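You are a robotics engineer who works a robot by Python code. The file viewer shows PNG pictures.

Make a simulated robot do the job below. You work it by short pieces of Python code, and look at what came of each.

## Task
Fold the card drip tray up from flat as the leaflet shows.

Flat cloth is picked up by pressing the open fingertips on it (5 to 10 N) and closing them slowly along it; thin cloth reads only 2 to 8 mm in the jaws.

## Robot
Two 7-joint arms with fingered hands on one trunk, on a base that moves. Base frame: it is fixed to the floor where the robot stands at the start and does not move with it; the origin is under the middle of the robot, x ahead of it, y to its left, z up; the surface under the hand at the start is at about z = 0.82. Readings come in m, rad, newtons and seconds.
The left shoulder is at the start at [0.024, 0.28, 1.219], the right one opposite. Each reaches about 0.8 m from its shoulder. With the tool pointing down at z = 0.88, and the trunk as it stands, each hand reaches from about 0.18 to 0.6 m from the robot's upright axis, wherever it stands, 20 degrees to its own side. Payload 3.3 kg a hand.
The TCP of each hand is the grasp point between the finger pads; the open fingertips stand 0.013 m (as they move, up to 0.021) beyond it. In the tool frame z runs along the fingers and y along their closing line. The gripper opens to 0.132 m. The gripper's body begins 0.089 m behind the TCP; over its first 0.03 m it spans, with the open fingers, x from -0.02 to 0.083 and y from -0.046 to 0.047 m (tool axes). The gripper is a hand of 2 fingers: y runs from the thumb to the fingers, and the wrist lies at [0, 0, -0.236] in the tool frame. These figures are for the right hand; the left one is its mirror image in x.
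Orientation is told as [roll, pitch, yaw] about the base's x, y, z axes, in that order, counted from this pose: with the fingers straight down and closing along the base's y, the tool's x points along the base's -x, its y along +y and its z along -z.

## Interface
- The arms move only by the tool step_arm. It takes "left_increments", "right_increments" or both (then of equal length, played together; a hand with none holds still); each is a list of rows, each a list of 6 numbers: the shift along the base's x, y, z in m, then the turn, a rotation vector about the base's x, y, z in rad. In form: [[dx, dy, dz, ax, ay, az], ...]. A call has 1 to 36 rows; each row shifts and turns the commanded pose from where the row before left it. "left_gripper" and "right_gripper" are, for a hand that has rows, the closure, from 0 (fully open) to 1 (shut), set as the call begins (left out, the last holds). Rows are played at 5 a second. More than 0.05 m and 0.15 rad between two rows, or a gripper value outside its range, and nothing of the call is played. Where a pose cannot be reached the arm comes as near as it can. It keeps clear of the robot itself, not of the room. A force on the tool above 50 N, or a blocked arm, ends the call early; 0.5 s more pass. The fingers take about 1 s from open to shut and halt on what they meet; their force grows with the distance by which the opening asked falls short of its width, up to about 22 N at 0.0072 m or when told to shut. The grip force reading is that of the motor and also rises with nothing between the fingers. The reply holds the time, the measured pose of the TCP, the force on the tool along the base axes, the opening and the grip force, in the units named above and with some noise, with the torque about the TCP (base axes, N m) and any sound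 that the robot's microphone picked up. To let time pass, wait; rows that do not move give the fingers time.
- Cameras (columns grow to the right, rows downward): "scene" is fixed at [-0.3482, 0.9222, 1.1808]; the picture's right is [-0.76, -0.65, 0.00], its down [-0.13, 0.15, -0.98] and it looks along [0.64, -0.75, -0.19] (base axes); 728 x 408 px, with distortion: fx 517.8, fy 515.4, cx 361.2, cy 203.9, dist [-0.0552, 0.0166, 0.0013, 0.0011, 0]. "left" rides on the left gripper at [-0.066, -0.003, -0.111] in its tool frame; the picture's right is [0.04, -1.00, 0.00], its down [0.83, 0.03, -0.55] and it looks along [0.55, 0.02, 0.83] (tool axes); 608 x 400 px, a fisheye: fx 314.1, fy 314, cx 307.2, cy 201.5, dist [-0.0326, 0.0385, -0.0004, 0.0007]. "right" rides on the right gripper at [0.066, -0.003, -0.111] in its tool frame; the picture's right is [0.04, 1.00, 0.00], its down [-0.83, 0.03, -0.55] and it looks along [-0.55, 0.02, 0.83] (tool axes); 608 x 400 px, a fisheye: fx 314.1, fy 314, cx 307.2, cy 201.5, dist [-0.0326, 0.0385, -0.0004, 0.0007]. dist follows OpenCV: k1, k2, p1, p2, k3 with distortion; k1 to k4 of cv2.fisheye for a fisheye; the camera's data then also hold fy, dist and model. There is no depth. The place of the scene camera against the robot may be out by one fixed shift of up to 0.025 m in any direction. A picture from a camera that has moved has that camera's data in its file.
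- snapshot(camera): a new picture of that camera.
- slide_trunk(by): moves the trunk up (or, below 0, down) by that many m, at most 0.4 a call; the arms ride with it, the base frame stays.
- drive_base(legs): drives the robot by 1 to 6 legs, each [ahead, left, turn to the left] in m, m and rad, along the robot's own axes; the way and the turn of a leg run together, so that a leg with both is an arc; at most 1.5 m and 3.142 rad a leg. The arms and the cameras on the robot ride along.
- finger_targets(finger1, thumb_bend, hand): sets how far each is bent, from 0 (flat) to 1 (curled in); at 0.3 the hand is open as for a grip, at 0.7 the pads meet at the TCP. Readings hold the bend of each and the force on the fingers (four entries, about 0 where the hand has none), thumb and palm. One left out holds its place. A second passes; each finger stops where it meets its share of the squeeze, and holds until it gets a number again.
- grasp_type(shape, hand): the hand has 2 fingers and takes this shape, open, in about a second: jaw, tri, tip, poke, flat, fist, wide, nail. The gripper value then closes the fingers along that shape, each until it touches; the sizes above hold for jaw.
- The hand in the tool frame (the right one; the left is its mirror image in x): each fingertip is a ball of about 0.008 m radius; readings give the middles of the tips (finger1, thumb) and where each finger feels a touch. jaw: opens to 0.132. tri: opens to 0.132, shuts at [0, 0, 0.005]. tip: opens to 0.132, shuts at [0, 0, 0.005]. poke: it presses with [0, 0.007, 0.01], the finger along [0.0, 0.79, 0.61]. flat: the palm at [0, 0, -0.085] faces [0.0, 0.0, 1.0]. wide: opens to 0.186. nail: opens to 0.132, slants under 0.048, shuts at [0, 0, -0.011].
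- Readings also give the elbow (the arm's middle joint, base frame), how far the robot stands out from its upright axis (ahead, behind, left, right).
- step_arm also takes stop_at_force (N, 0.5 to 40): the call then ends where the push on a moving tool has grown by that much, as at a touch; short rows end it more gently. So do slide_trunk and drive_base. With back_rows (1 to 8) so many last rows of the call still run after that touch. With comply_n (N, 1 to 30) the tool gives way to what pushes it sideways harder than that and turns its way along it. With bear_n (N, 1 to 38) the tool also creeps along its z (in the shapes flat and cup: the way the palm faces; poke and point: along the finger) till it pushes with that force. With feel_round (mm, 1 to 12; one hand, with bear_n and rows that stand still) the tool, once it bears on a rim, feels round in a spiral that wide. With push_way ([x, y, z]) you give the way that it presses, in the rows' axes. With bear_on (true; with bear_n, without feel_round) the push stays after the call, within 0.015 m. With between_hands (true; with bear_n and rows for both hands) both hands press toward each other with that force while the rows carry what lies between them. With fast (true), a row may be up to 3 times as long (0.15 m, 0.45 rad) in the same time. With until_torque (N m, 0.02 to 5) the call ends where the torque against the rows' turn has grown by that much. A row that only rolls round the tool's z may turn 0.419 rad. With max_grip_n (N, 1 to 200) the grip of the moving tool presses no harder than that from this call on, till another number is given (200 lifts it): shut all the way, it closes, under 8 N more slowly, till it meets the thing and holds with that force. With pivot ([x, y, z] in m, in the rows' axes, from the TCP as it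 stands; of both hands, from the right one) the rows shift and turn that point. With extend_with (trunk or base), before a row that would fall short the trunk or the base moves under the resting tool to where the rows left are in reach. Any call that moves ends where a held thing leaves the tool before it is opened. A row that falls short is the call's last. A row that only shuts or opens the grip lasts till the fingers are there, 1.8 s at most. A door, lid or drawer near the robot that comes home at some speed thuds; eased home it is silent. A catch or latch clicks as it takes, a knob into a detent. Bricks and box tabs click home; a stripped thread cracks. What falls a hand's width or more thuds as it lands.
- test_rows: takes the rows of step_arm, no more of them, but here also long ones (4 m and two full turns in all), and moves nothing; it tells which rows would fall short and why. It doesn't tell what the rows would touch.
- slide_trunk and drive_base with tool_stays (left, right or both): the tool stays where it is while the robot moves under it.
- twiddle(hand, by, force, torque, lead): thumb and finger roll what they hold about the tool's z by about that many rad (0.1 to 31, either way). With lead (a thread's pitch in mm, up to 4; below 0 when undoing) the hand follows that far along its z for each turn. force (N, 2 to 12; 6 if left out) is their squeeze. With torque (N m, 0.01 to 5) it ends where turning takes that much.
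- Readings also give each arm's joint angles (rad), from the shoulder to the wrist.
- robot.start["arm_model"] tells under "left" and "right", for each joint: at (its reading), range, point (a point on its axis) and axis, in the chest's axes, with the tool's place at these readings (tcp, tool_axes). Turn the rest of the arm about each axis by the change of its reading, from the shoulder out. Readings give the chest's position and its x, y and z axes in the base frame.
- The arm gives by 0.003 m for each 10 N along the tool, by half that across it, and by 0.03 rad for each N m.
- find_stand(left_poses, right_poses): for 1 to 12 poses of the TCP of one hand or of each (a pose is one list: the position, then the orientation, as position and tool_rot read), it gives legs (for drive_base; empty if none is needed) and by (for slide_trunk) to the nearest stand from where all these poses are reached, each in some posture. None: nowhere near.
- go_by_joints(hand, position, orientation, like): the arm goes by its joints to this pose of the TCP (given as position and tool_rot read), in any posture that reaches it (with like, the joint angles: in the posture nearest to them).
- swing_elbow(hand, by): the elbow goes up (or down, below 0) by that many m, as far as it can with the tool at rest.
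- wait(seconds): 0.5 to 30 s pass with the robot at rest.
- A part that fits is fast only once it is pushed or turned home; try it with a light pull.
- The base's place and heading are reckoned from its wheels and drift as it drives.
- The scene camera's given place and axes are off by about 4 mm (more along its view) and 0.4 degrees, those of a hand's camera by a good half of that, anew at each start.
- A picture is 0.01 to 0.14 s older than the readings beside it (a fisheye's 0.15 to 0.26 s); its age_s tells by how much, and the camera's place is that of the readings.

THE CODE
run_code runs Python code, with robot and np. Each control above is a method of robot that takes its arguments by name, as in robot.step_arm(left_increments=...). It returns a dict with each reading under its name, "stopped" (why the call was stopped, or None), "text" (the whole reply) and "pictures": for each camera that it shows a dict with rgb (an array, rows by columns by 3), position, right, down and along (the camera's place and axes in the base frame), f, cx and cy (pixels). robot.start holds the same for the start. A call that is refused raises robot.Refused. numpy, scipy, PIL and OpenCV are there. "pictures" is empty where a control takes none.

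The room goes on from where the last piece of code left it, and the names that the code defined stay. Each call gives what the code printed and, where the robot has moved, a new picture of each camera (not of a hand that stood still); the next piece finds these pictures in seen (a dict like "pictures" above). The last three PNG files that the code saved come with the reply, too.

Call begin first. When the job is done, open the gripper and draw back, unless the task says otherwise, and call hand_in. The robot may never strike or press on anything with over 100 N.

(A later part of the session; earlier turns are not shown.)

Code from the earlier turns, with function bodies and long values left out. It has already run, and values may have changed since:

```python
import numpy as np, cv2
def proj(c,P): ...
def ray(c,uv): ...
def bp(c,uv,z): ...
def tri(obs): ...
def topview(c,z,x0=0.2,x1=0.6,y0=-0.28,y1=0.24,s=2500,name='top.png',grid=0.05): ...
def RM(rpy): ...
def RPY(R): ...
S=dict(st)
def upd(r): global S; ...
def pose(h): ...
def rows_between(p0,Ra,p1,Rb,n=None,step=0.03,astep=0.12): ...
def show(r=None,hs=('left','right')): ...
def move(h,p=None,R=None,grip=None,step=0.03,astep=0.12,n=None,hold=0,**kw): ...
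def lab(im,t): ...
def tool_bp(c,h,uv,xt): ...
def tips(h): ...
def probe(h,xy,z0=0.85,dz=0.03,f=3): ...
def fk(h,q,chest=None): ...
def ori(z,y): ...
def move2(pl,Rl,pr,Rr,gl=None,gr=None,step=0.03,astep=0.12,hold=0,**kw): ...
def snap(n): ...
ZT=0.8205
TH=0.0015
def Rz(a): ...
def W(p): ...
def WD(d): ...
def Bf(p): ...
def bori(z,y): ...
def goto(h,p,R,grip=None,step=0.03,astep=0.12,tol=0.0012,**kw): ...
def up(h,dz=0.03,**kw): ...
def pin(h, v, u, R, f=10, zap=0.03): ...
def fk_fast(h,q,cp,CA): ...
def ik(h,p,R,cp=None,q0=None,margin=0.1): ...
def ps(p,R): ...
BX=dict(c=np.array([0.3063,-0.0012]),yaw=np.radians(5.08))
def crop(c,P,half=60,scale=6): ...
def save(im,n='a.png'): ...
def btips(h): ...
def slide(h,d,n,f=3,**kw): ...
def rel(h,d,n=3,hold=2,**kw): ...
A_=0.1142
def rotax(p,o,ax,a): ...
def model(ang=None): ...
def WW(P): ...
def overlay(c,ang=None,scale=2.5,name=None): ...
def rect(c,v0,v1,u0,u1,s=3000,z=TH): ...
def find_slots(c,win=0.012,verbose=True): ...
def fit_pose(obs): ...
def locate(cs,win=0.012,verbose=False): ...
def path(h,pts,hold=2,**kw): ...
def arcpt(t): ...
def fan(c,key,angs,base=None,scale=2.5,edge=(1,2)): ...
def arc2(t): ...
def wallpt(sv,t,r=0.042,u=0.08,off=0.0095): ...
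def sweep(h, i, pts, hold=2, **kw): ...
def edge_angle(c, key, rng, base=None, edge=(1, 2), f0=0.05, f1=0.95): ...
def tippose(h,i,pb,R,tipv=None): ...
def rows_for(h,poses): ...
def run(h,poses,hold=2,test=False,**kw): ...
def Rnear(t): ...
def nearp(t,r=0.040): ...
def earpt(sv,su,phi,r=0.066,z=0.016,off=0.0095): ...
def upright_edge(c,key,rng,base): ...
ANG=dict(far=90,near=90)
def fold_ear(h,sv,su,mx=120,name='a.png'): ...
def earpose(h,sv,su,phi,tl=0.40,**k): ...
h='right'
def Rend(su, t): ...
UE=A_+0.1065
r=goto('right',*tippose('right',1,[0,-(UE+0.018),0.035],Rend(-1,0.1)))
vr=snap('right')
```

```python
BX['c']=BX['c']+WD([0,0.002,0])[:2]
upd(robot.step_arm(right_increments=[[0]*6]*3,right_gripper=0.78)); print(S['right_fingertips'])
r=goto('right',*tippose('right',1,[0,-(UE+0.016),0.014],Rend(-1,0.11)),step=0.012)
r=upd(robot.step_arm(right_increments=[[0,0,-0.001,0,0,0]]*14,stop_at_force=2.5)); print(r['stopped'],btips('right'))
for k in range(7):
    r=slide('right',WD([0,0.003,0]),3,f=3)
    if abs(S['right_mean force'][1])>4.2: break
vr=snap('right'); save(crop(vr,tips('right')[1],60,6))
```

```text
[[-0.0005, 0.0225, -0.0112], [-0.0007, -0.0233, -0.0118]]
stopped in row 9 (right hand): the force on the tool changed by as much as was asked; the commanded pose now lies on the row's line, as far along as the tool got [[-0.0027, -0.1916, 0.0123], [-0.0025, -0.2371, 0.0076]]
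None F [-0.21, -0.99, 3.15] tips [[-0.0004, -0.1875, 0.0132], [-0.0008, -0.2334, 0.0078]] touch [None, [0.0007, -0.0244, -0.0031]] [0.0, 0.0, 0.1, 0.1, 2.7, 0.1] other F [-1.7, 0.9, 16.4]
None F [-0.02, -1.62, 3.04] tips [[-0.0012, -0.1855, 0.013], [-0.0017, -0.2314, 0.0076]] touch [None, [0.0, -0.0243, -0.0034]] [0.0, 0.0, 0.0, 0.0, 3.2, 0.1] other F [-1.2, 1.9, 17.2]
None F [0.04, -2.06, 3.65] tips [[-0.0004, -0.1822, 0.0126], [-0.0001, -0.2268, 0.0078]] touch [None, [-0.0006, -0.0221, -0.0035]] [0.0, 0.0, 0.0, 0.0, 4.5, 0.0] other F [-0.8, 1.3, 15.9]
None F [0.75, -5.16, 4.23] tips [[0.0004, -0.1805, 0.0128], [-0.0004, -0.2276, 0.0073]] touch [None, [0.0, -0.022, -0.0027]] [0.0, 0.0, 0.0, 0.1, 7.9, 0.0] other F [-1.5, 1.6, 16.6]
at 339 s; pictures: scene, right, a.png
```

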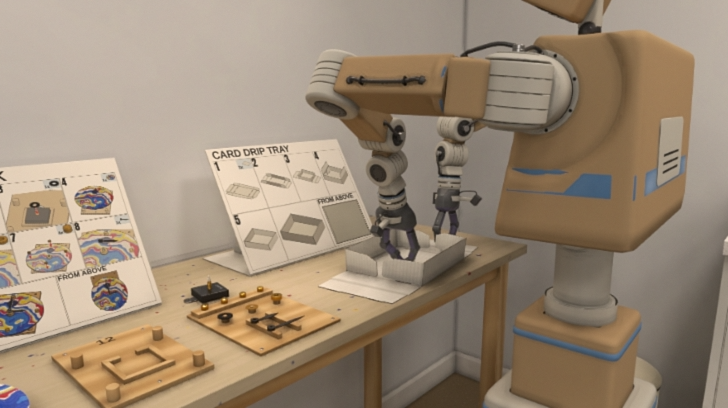

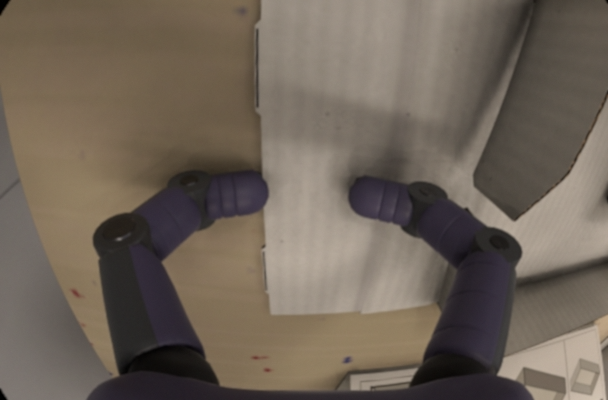

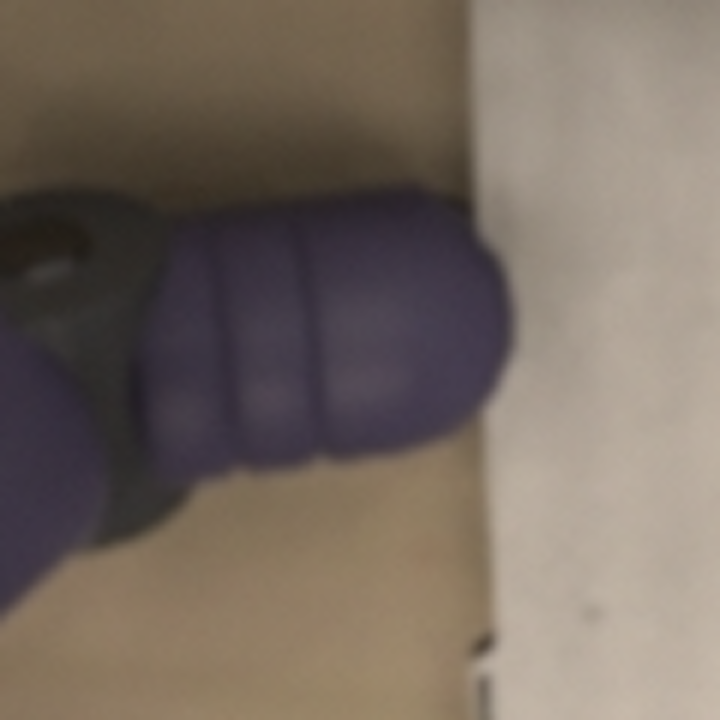

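```python
def arc3(b,su):
    D=0.1065-np.interp(b,[0,10,20,30,45,60],[0,0.0015,0.003,0.005,0.009,0.012]); t=np.radians(b)
    return WD([0,su*(D*np.cos(t)-0.1065),D*np.sin(t)+0.002*min(1,b/3)])
r=path('right',[arc3(b,-1) for b in np.linspace(0,45,15)])
vr=snap('right'); overlay(vr,dict(ANG,er=35,ir=25),name='a.png')
```

```text
None Fb [-0.22 -0.11 -0.03] tips [[0.0001, -0.1397, 0.0833], [0.0001, -0.1846, 0.0773]] touch None [0.1, 0.1, 0.1, 0.0, 0.0, 0.0] other F [-1.0, 0.4, 15.9]
at 343 s; pictures: scene, right, a.png
```

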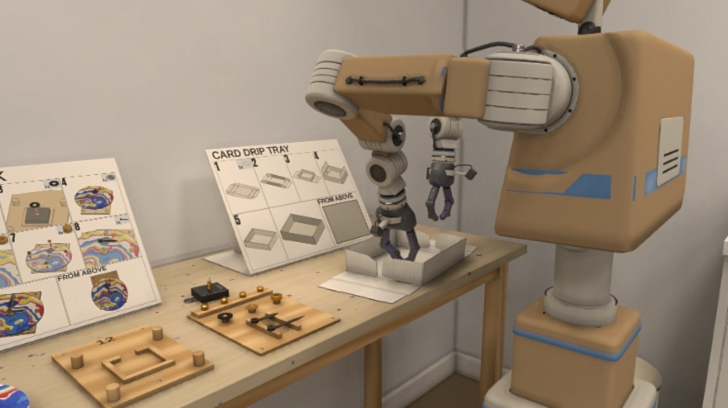

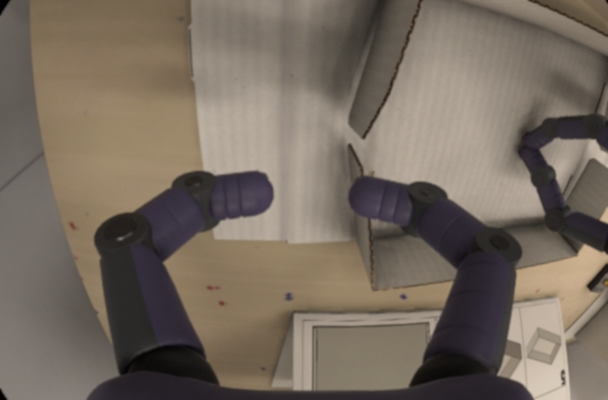

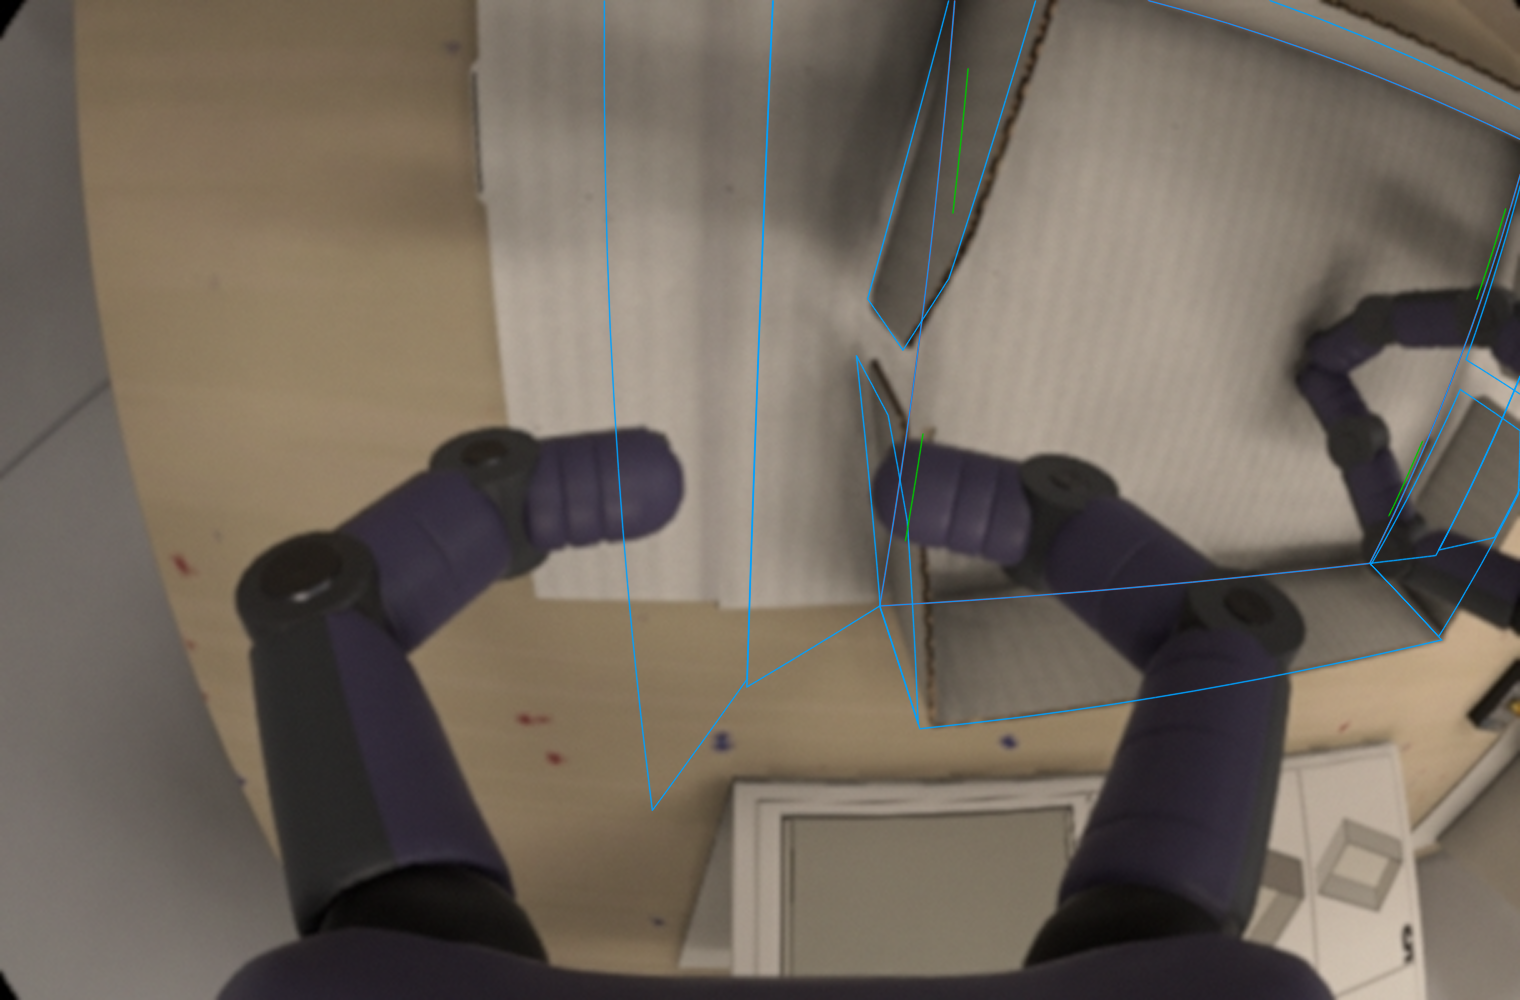

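```python
up('left',0.10)
r=move2(W([0.0,0.17,0.15]),bori([0,-0.05,-1],[-1,0,0]),W([0.0,-0.15,0.15]),Rend(-1,0.1))
upd(robot.grasp_type(shape='jaw',hand='right'))
r=upd(robot.drive_base(legs=[[-0.085,0.005,0]])); print(r['stopped'],S['robot x, y, heading'])
r=move2([0.28,0.17,0.97],ori([0,0.0,-1],[-1,0,0]),[0.27,-0.10,0.95],ori([0,0.1,-1],[0,1,0]),gl=0,gr=0,hold=3)
vl=snap('left');vr=snap('right'); locate([vl,vr],verbose=True)
overlay(vl,ANG,name='a.png');overlay(vr,ANG,name='b.png')
```

```text
None [-0.1634, 0.0001, 0.001]
pose [3.028e-01 2.000e-04] 7.76 res [[0.2, 2.8], [1.2, 2.8], [0.8, -2.8], [-1.0, -0.1], [-0.2, -0.2]]
  slot [0.048 0.11 ] score 0.50 off [5.1 5.1] d 0.29
  slot [-0.048  0.11 ] score 0.46 off [-5.1  5.1] d 0.29
  slot [ 0.048 -0.11 ] score 0.80 off [-0.6 -2.6] d 0.43
  slot [-0.048 -0.11 ] score 0.70 off [-1.4 -2.6] d 0.44
  slot [0.048 0.11 ] score 0.36 off [-5.1  3.1] d 0.36
  slot [-0.048  0.11 ] score 0.82 off [-0.6  2.9] d 0.32
  slot [ 0.048 -0.11 ] score 0.69 off [0.9 0.1] d 0.29
  slot [-0.048 -0.11 ] score 0.74 off [0.1 0.4] d 0.25
pose [3.027e-01 3.000e-04] 7.78 res [[0.2, 2.8], [0.9, 2.9], [0.8, -2.7], [-0.9, -0.1], [-0.2, -0.3]]
at 351 s; pictures: scene, right, left, a.png, b.png
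```

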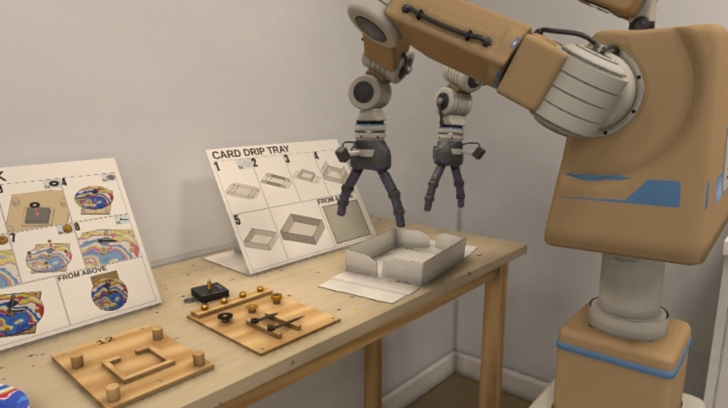

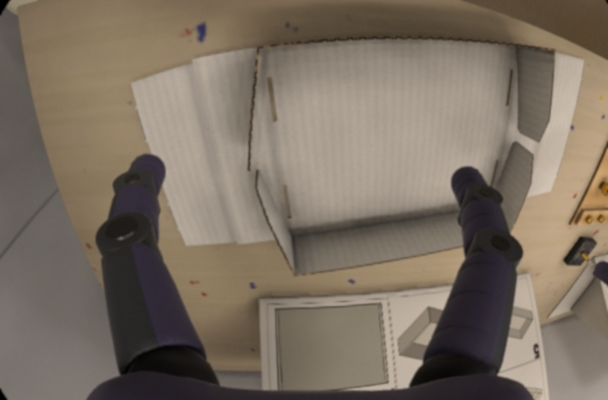

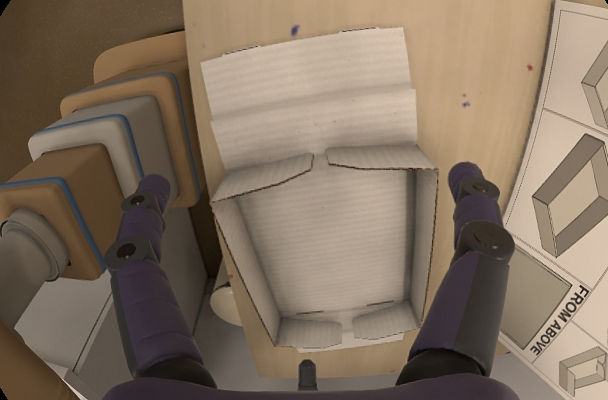

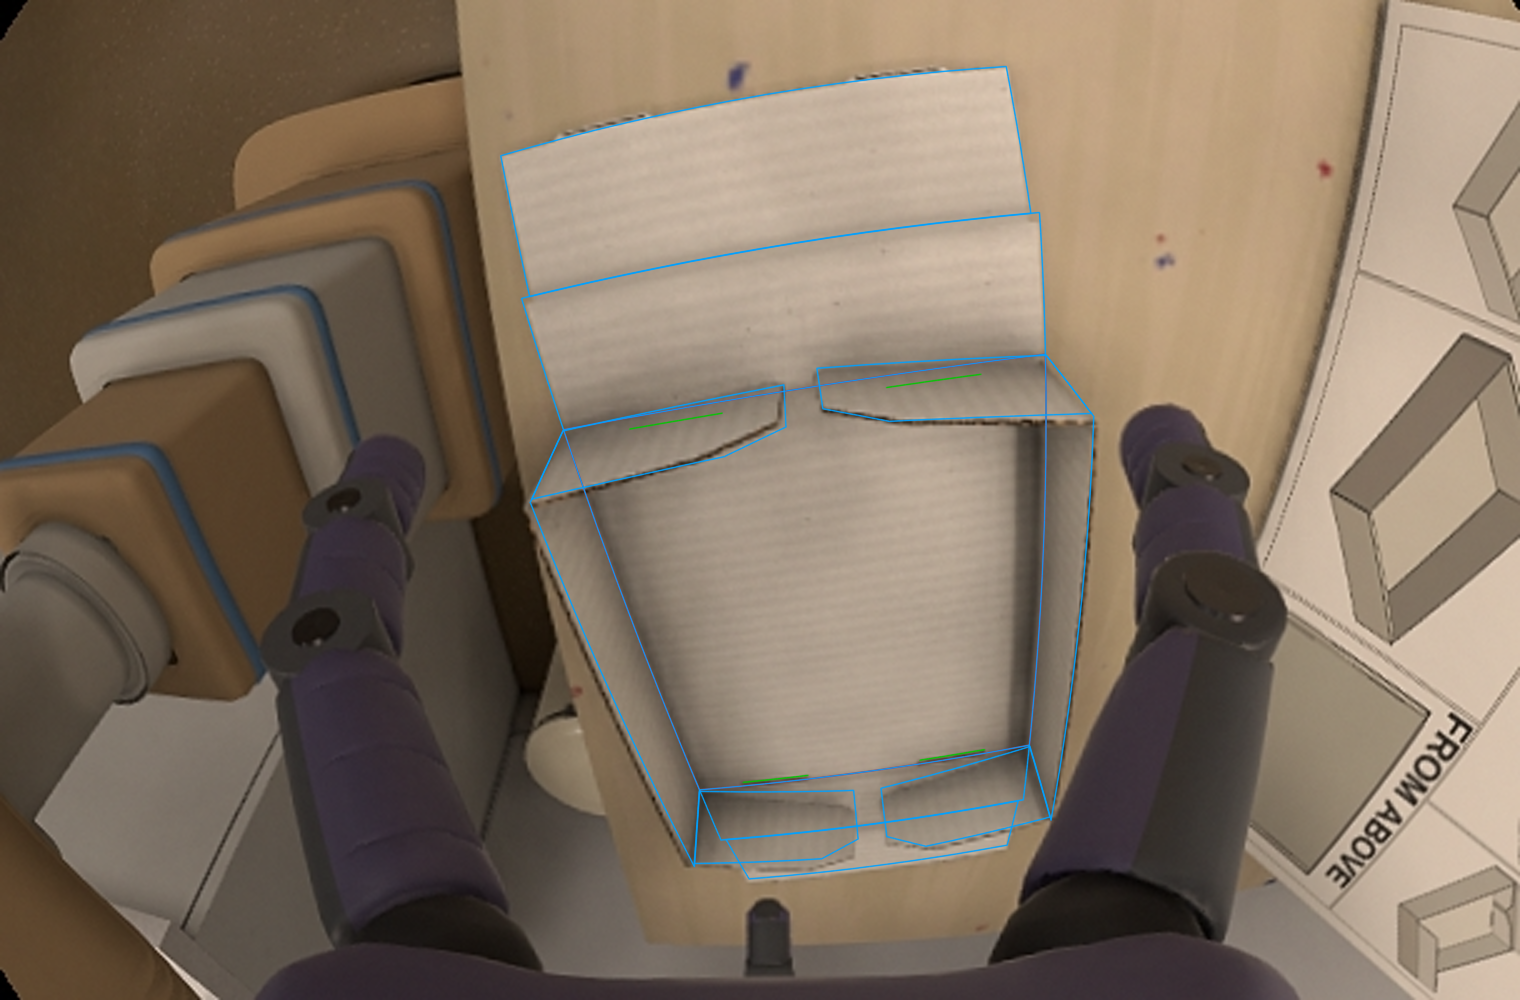

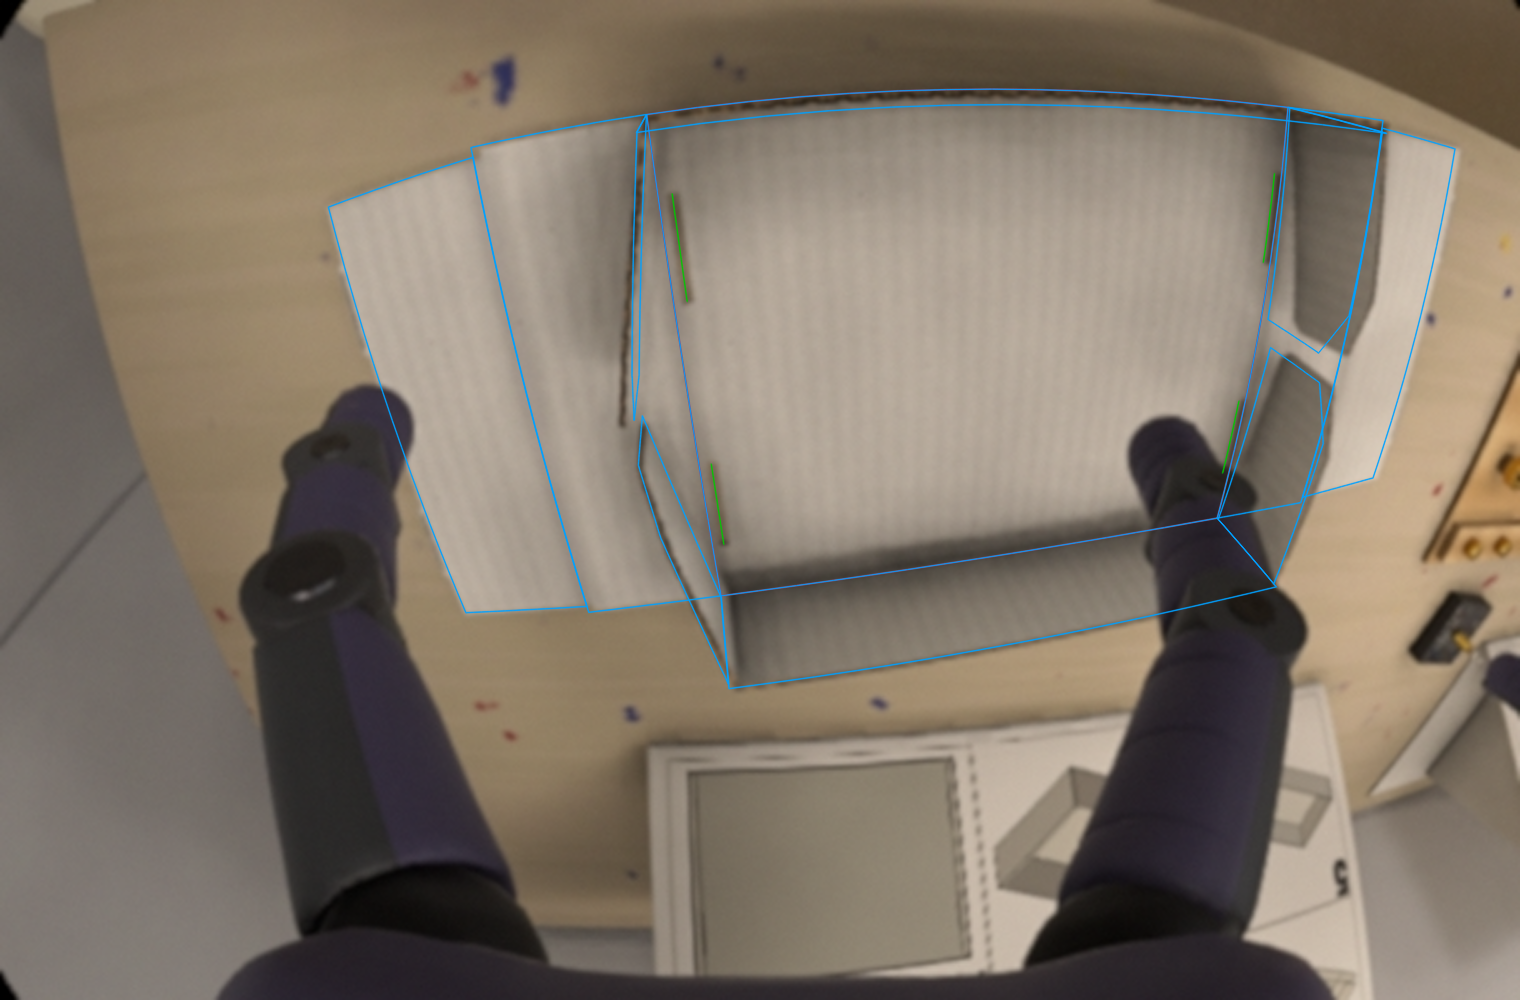

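```python
r=move('left',[0.26,0.22,0.97],ori([0,-0.1,-1],[-1,0,0]))
def pushpose(c,yaw,v,z,u=-0.01,lean=0.13):
    old=dict(BX); BX['c']=np.array(c);BX['yaw']=yaw
    R=bori([-lean,0,-1],[0,1,0]); p=W([v,u,z])-R@np.array([0,0,0.005]); BX.update(old); return p,R
c0,y0=BX['c'].copy(),BX['yaw']; c1,y1=np.array([0.232,-0.003]),np.radians(-1.6)
ps_=[pushpose(c0,y0,-0.068,0.09),pushpose(c0,y0,-0.068,0.016),pushpose(c0,y0,-0.083,0.016)]+[pushpose(c0+(c1-c0)*s,y0+(y1-y0)*s,-0.083,0.016) for s in np.linspace(0.08,1,13)]
run('right',ps_,test=True)
```

```text
right hand would fall short: row 4, 7 (row 4: the arm would meet the robot's body; short by 0.007 m and 0.017 rad; another posture of the arm reaches the last pose; with extend_with the robot looks for a place from which the rows are in reach)
right fingertips at the last pose, as now bent (base frame): [[0.15, 0.064, 0.836], [0.146, -0.085, 0.837]]
at 352 s; pictures: scene, left
```

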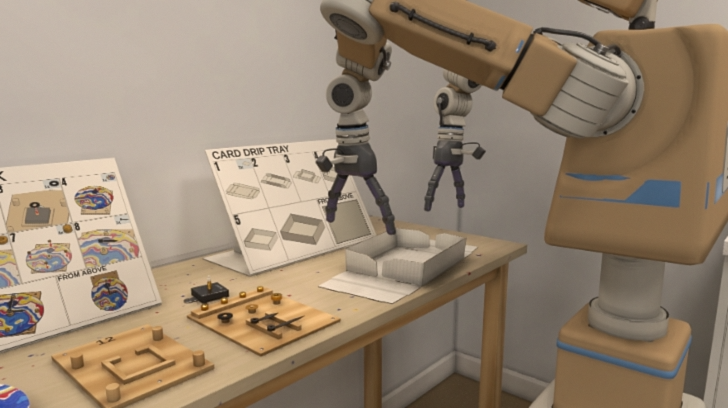

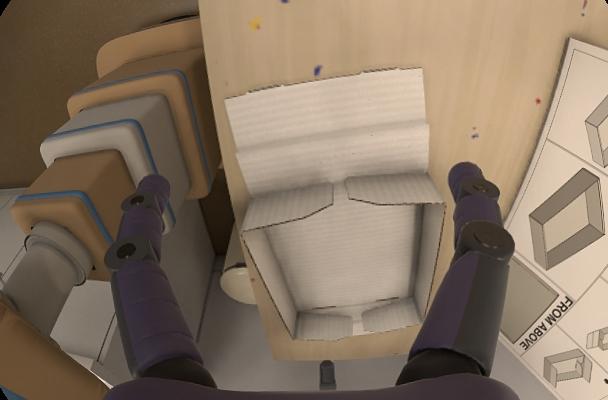

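```python
def pushpose(c,yaw,v,z,u=-0.018,lean=0.13,roll=0.16):
    old=dict(BX); BX['c']=np.array(c);BX['yaw']=yaw
    R=bori([-lean,roll,-1],[0,1,roll]); p=W([v,u,z])-R@np.array([0,0,0.005]); BX.update(old); return p,R
ps_=[pushpose(c0,y0,-0.068,0.09),pushpose(c0,y0,-0.068,0.024),pushpose(c0,y0,-0.083,0.024)]+[pushpose(c0+(c1-c0)*s,y0+(y1-y0)*s,-0.083,0.024) for s in np.linspace(0.08,1,13)]
t=robot.test_rows(right_increments=rows_for('right',ps_))['text'];print(t)
if 'every row' in t:
    r=run('right',ps_[:1],right_gripper=0.25)
    r=run('right',ps_[1:2],stop_at_force=4)
    if not r['stopped']:
        r=run('right',ps_[2:],stop_at_force=5)
        BX['c']=c1.copy();BX['yaw']=y1
        r=run('right',[pushpose(c1,y1,-0.06,0.026),pushpose(c1,y1,-0.05,0.12,u=-0.06)],right_gripper=0.25,hold=3)
        vl=snap('left');vr=snap('right'); locate([vl,vr],verbose=True)
        overlay(vl,ANG,name='a.png');overlay(vr,ANG,name='b.png')
```

```text
every row is in reach
right fingertips at the last pose, as now bent (base frame): [[0.15, 0.055, 0.856], [0.146, -0.092, 0.833]]
None err 0.0015 Fb [-0.05  0.17  0.23] tips [[-0.0666, 0.0378, 0.0991], [-0.0675, -0.0757, 0.0807]] touch None [0.1, 0.0, 0.1, 0.0, 0.0, 0.0] oF [-0.4, 0.3, -0.3]
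None err 0.0026 Fb [-0.12 -0.23 -0.63] tips [[-0.0688, 0.0391, 0.0358], [-0.0698, -0.0744, 0.0174]] touch None [0.0, 0.0, 0.1, 0.0, 0.0, 0.1] oF [0.8, 0.2, 0.6]
None err 0.0032 Fb [-0.29 -0.29 -0.21] tips [[-0.1487, 0.0578, 0.032], [-0.1683, -0.0541, 0.0138]] touch None [0.0, 0.0, 0.0, 0.0, 0.1, 0.1] oF [-0.1, 1.1, 1.0]
None err 0.0028 Fb [ 0.   -0.17 -0.19] tips [[-0.0488, -0.0012, 0.1286], [-0.0502, -0.1147, 0.1098]] touch None [0.0, 0.0, 0.0, 0.1, 0.1, 0.1] oF [0.1, 1.4, 0.8]
pose [ 0.2287 -0.0026] -2.86 res [[-2.2, 4.2], [-1.7, 3.5], [0.5, -3.1], [-0.1, 0.1], [0.7, -0.3]]
  slot [0.048 0.11 ] score 0.45 off [-4.9  5.1] d 0.32
  slot [-0.048  0.11 ] score 0.42 off [-5.1  3.6] d 0.32
  slot [ 0.048 -0.11 ] score 0.80 off [ 2.4 -4.1] d 0.48
  slot [-0.048 -0.11 ] score 0.81 off [ 2.1 -3.4] d 0.49
  slot [0.048 0.11 ] score 0.22 off [-0.6  3.4] d 0.34
  slot [-0.048  0.11 ] score 0.73 off [-0.6  2.9] d 0.31
  slot [ 0.048 -0.11 ] score 0.71 off [ 0.1 -0.1] d 0.28
  slot [-0.048 -0.11 ] score 0.73 off [-0.6  0.1] d 0.24
pose [ 0.2288 -0.0027] -2.84 res [[-2.1, 4.2], [-1.9, 3.4], [0.5, -3.0], [-0.0, 0.1], [0.7, -0.3]]
at 364 s; pictures: scene, right, a.png, b.png
```

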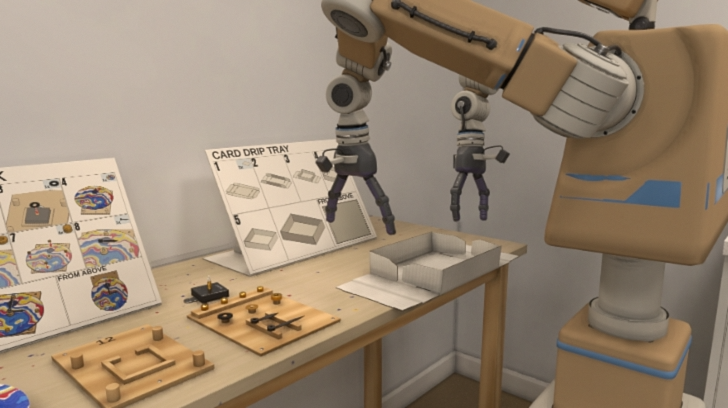

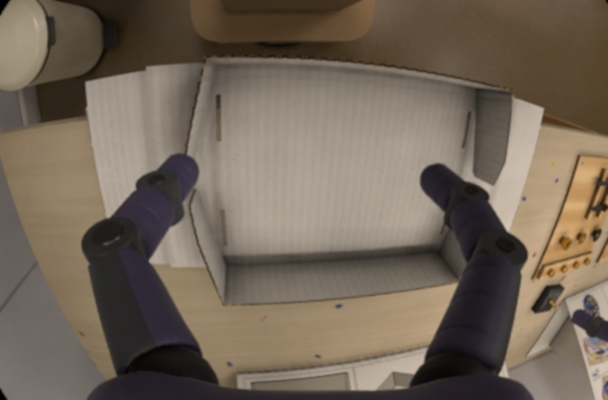

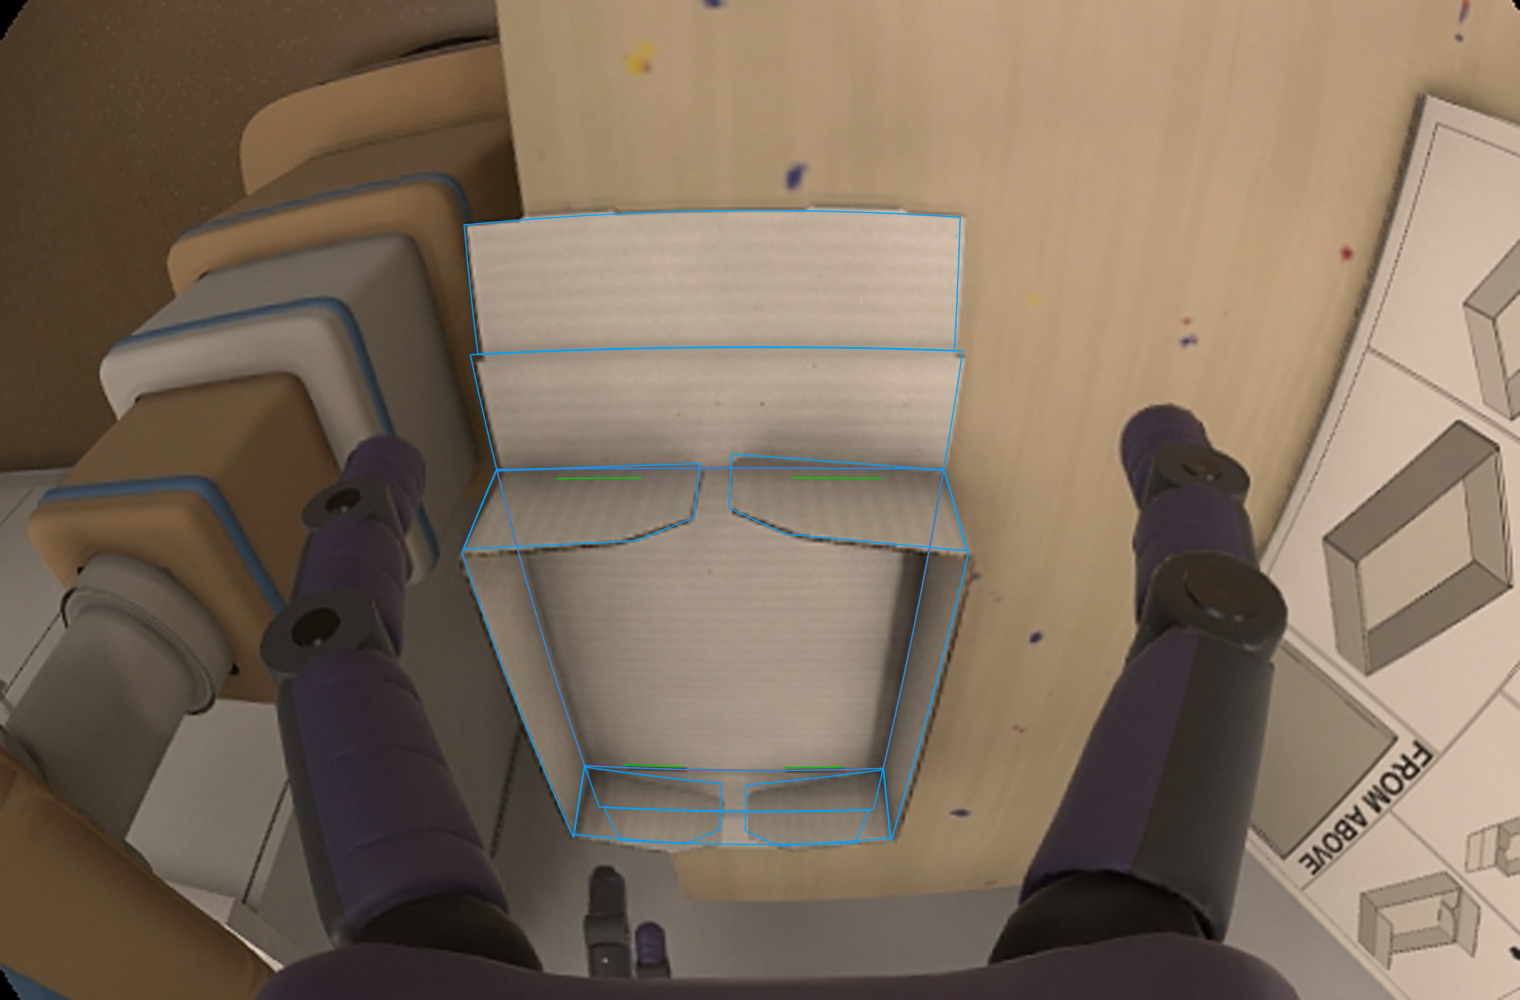

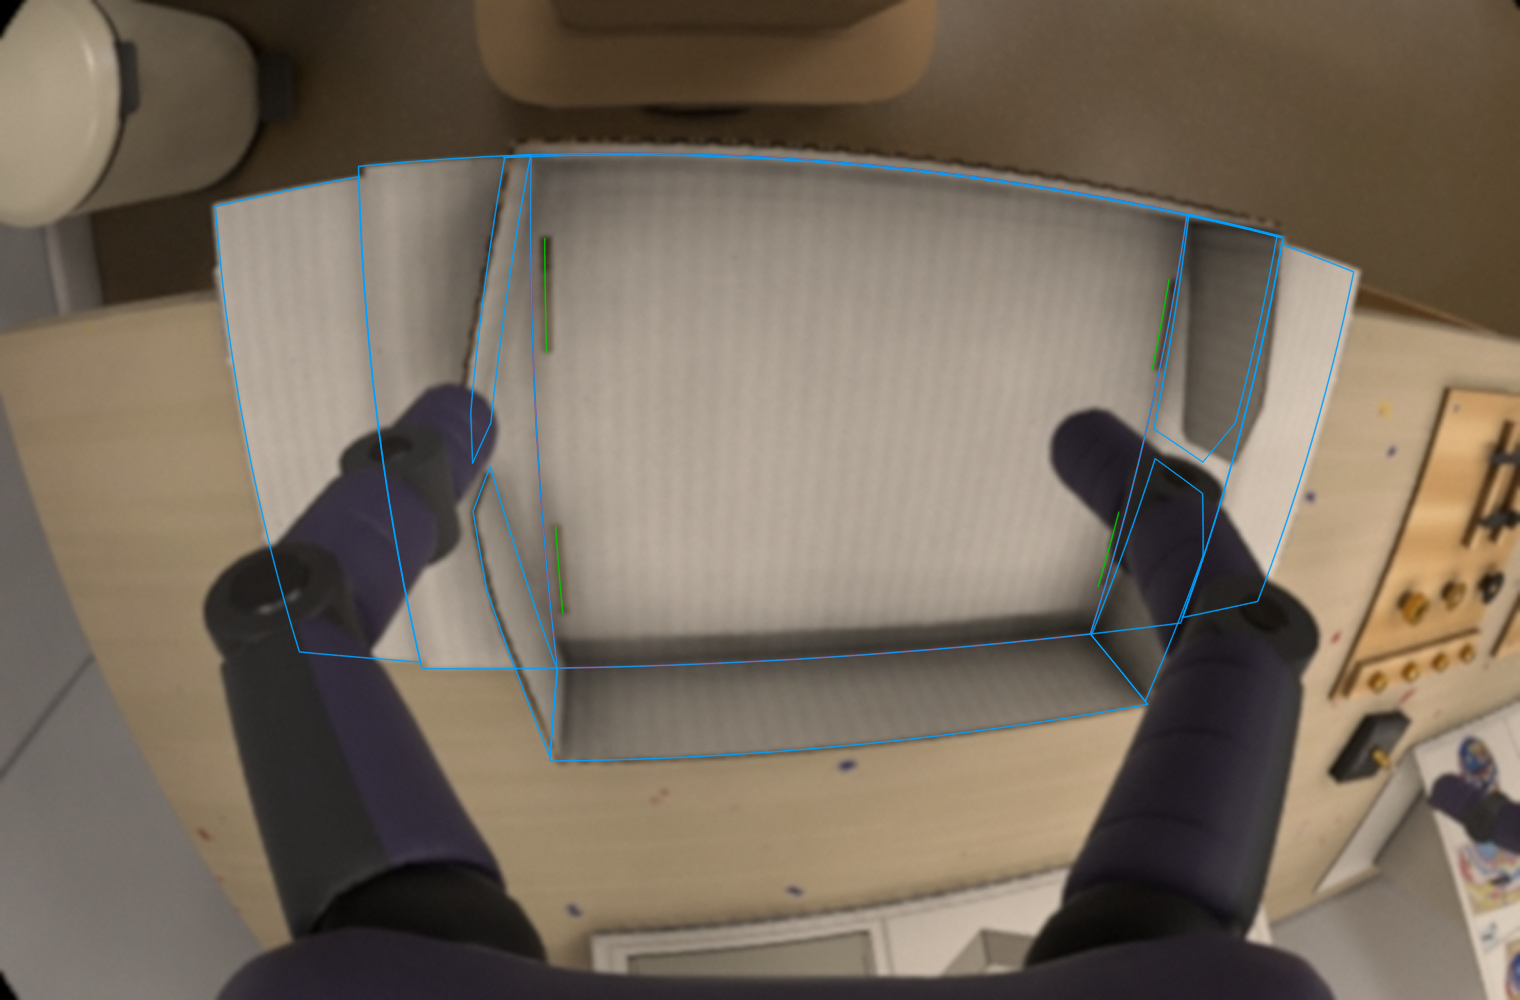

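```python
print('table edge right',Bf(bp(vr,(215/2.5,291/2.5),ZT)),'left',Bf(bp(vl,(523/2.5,215/2.5),ZT)))
r=run('right',[(W([-0.06,-0.20,0.13]),Rend(-1,0.3))])
upd(robot.grasp_type(shape='nail',hand='right')); upd(robot.step_arm(right_increments=[[0]*6]*3,right_gripper=0.70)); print(S['right_fingertips'])
upd(robot.step_arm(left_increments=[[0]*6]*2,left_gripper=1.0))
pin('left',0.005,0.02,bori([0,-0.35,-1],[-1,0,0]),f=16,zap=0.10)
def endpose(h,su,w,z,v,t,tipv):
    return tippose(h,1 if su<0 else 0,[v,su*(A_+w),z],Rend(su,t),tipv)
def chord(b,r=0.092,off=0.0095):
    t=np.radians(b); return r*np.cos(t)+off*np.sin(t), TH/2+r*np.sin(t)-off*np.cos(t)
TR=list(S['right_fingertips'][1])
ap=[endpose('right',-1,0.126,0.05,-0.072,0.47,TR),endpose('right',-1,0.126,-0.0125,-0.072,0.47,TR),endpose('right',-1,0.093,-0.0125,-0.072,0.47,TR)]
arc=[endpose('right',-1,*chord(b),np.interp(b,[20,70],[-0.072,-0.06]),0.47,TR) for b in np.linspace(8,104,9)]
run('right',ap+arc,test=True)
```

```text
table edge right [-0.05673074 -0.22410175  0.        ] left [-0.06265145  0.22175304  0.        ]
None err 0.0033 Fb [-0.09 -0.39 -0.09] tips [[-0.0591, -0.1466, 0.1409], [-0.0594, -0.2561, 0.1059]] touch None [0.0, 0.0, 0.0, 0.0, 0.1, 0.1] oF [0.8, -0.1, -0.2]
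[[-0.0006, 0.0268, -0.011], [-0.0006, -0.0288, -0.0115]]
pin left None [-2.5, 0.7, 16.5] [[0.0019, 0.02, 0.0096], [0.0108, 0.0205, 0.0108]]
every row is in reach
right fingertips at the last pose, as now bent (base frame): [[0.167, -0.049, 0.938], [0.164, -0.099, 0.913]]
at 383 s; pictures: scene, right, left
```

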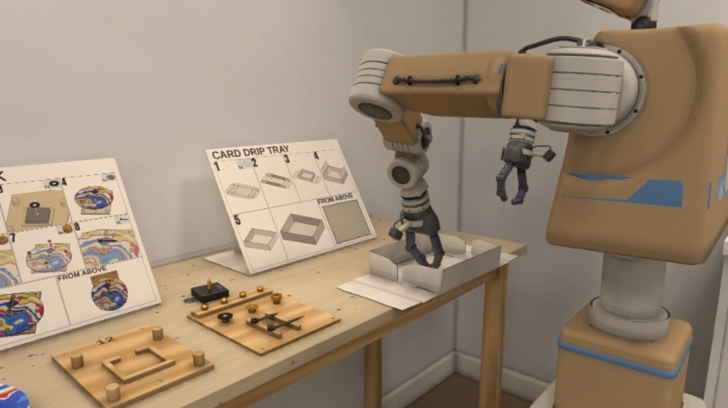

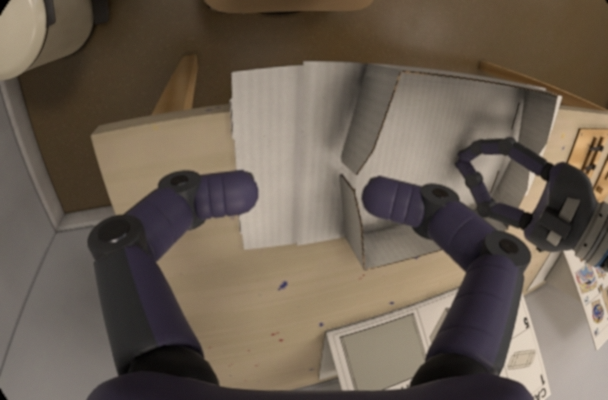

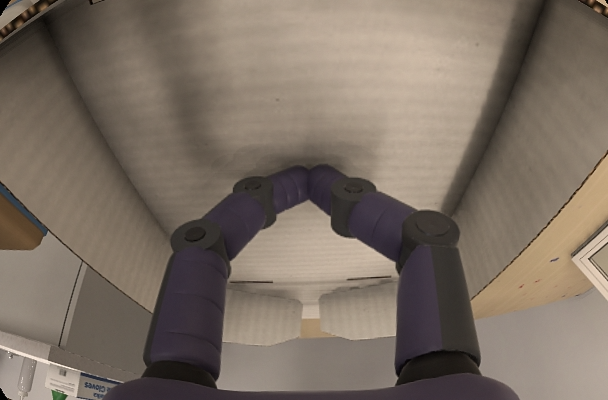

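```python
V0=-0.075
r=goto('right',*endpose('right',-1,0.126,0.03,V0,0.47,TR))
r=run('right',[endpose('right',-1,0.126,-0.0120,V0,0.47,TR)],stop_at_force=3.5)
if not r['stopped']: r=run('right',[endpose('right',-1,0.093,-0.0120,V0,0.47,TR)],stop_at_force=3.5)
vr=snap('right'); overlay(vr,ANG,name='a.png')
```

```text
None err 0.0006 Fb [-0.17 -0.22  0.09] tips [[-0.0745, -0.1903, 0.0124], [-0.0744, -0.24, -0.0125]] touch None [0.0, 0.1, 0.1, 0.1, 0.0, 0.1] oF [-1.7, 0.8, 15.4]
None err 0.0026 Fb [ 0.04 -0.1   0.43] tips [[-0.074, -0.1558, 0.0145], [-0.0741, -0.2057, -0.0101]] touch None [0.0, 0.0, 0.1, 0.0, 0.0, 0.0] oF [-1.8, 0.8, 15.2]
at 390 s; pictures: scene, right, a.png
```

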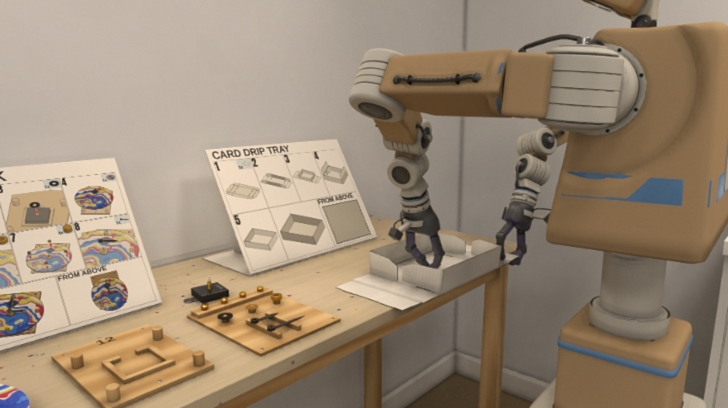

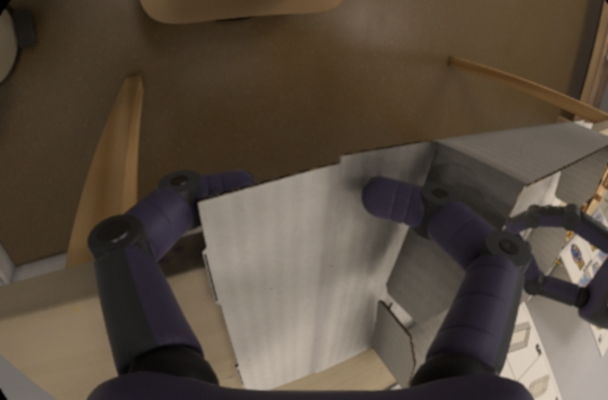

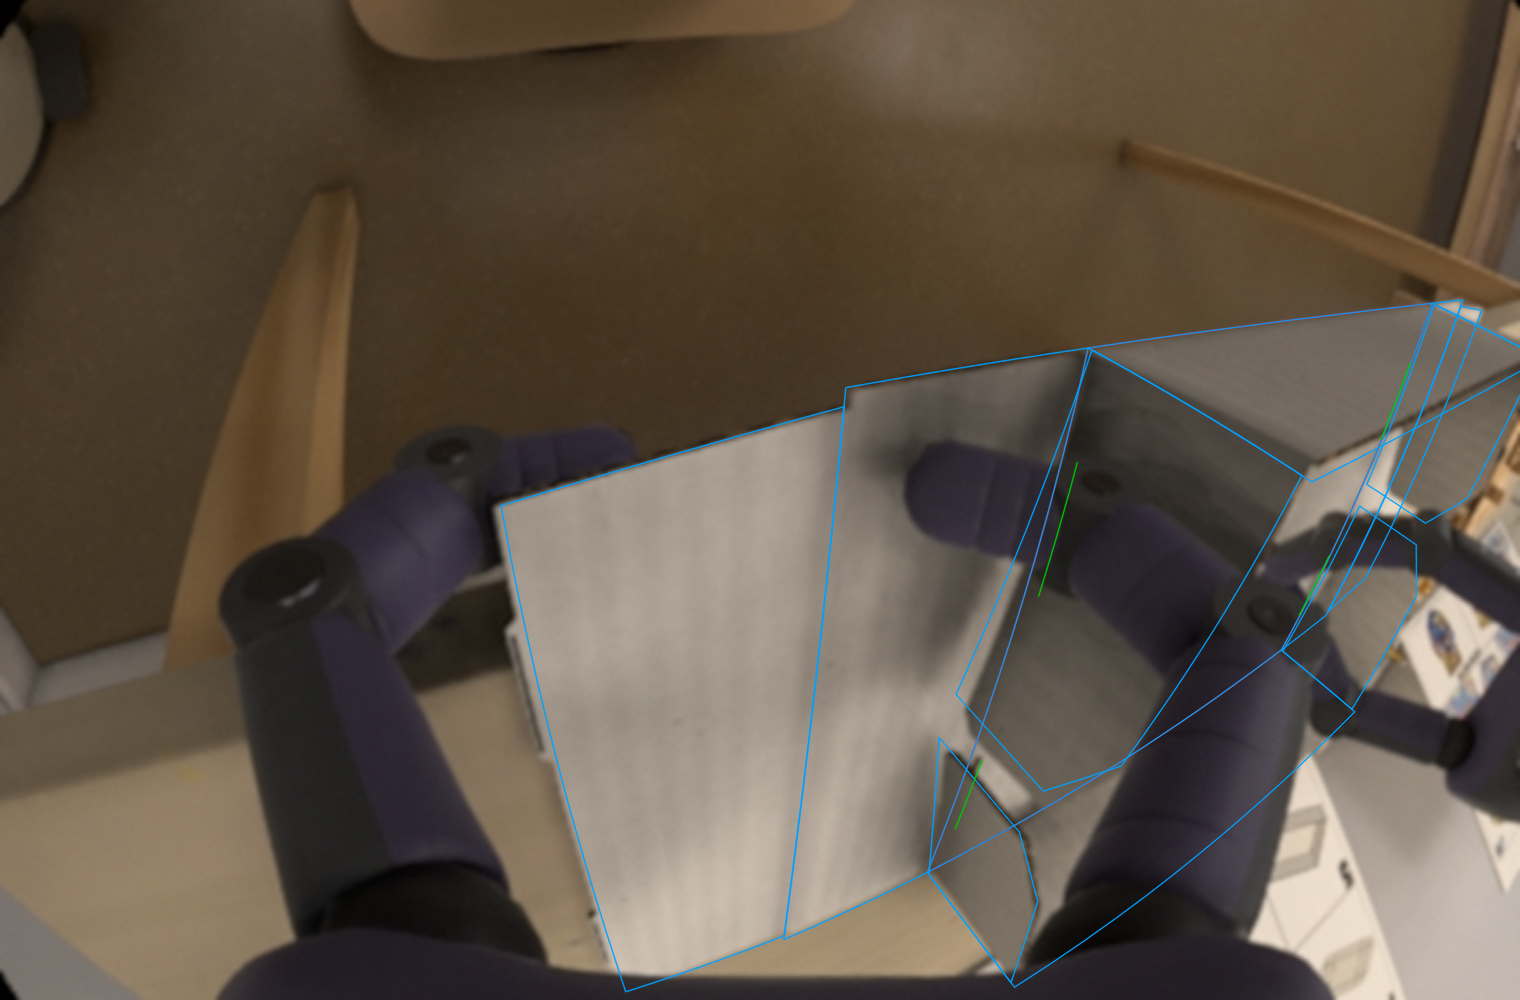

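```python
def rarc(b,r=0.091): return endpose('right',-1,*chord(b,r),np.interp(b,[12,50],[V0,-0.055]),0.47,TR)
r=run('right',[rarc(b) for b in np.linspace(3,30,8)])
r=run('right',[rarc(b,0.089) for b in np.linspace(34,60,8)],hold=3)
vr=snap('right'); overlay(vr,dict(ANG,er=50,ir=20),name='a.png')
```

```text
None err 0.0020 Fb [-0.72 -0.38 -1.06] tips [[-0.0671, -0.1493, 0.0626], [-0.0676, -0.1985, 0.0375]] touch [None, [0.0004, -0.0209, -0.0143]] [0.0, 0.1, 0.0, 0.0, 1.0, 0.0] oF [0.1, 1.4, 15.4]
None err 0.0008 Fb [-0.05 -0.42 -0.8 ] tips [[-0.0543, -0.1171, 0.0981], [-0.0553, -0.1662, 0.073]] touch [None, [0.0005, -0.0217, -0.0098]] [0.1, 0.1, 0.1, 0.1, 0.8, 0.0] oF [-1.5, 0.5, 15.2]
at 394 s; pictures: scene, right, a.png
```

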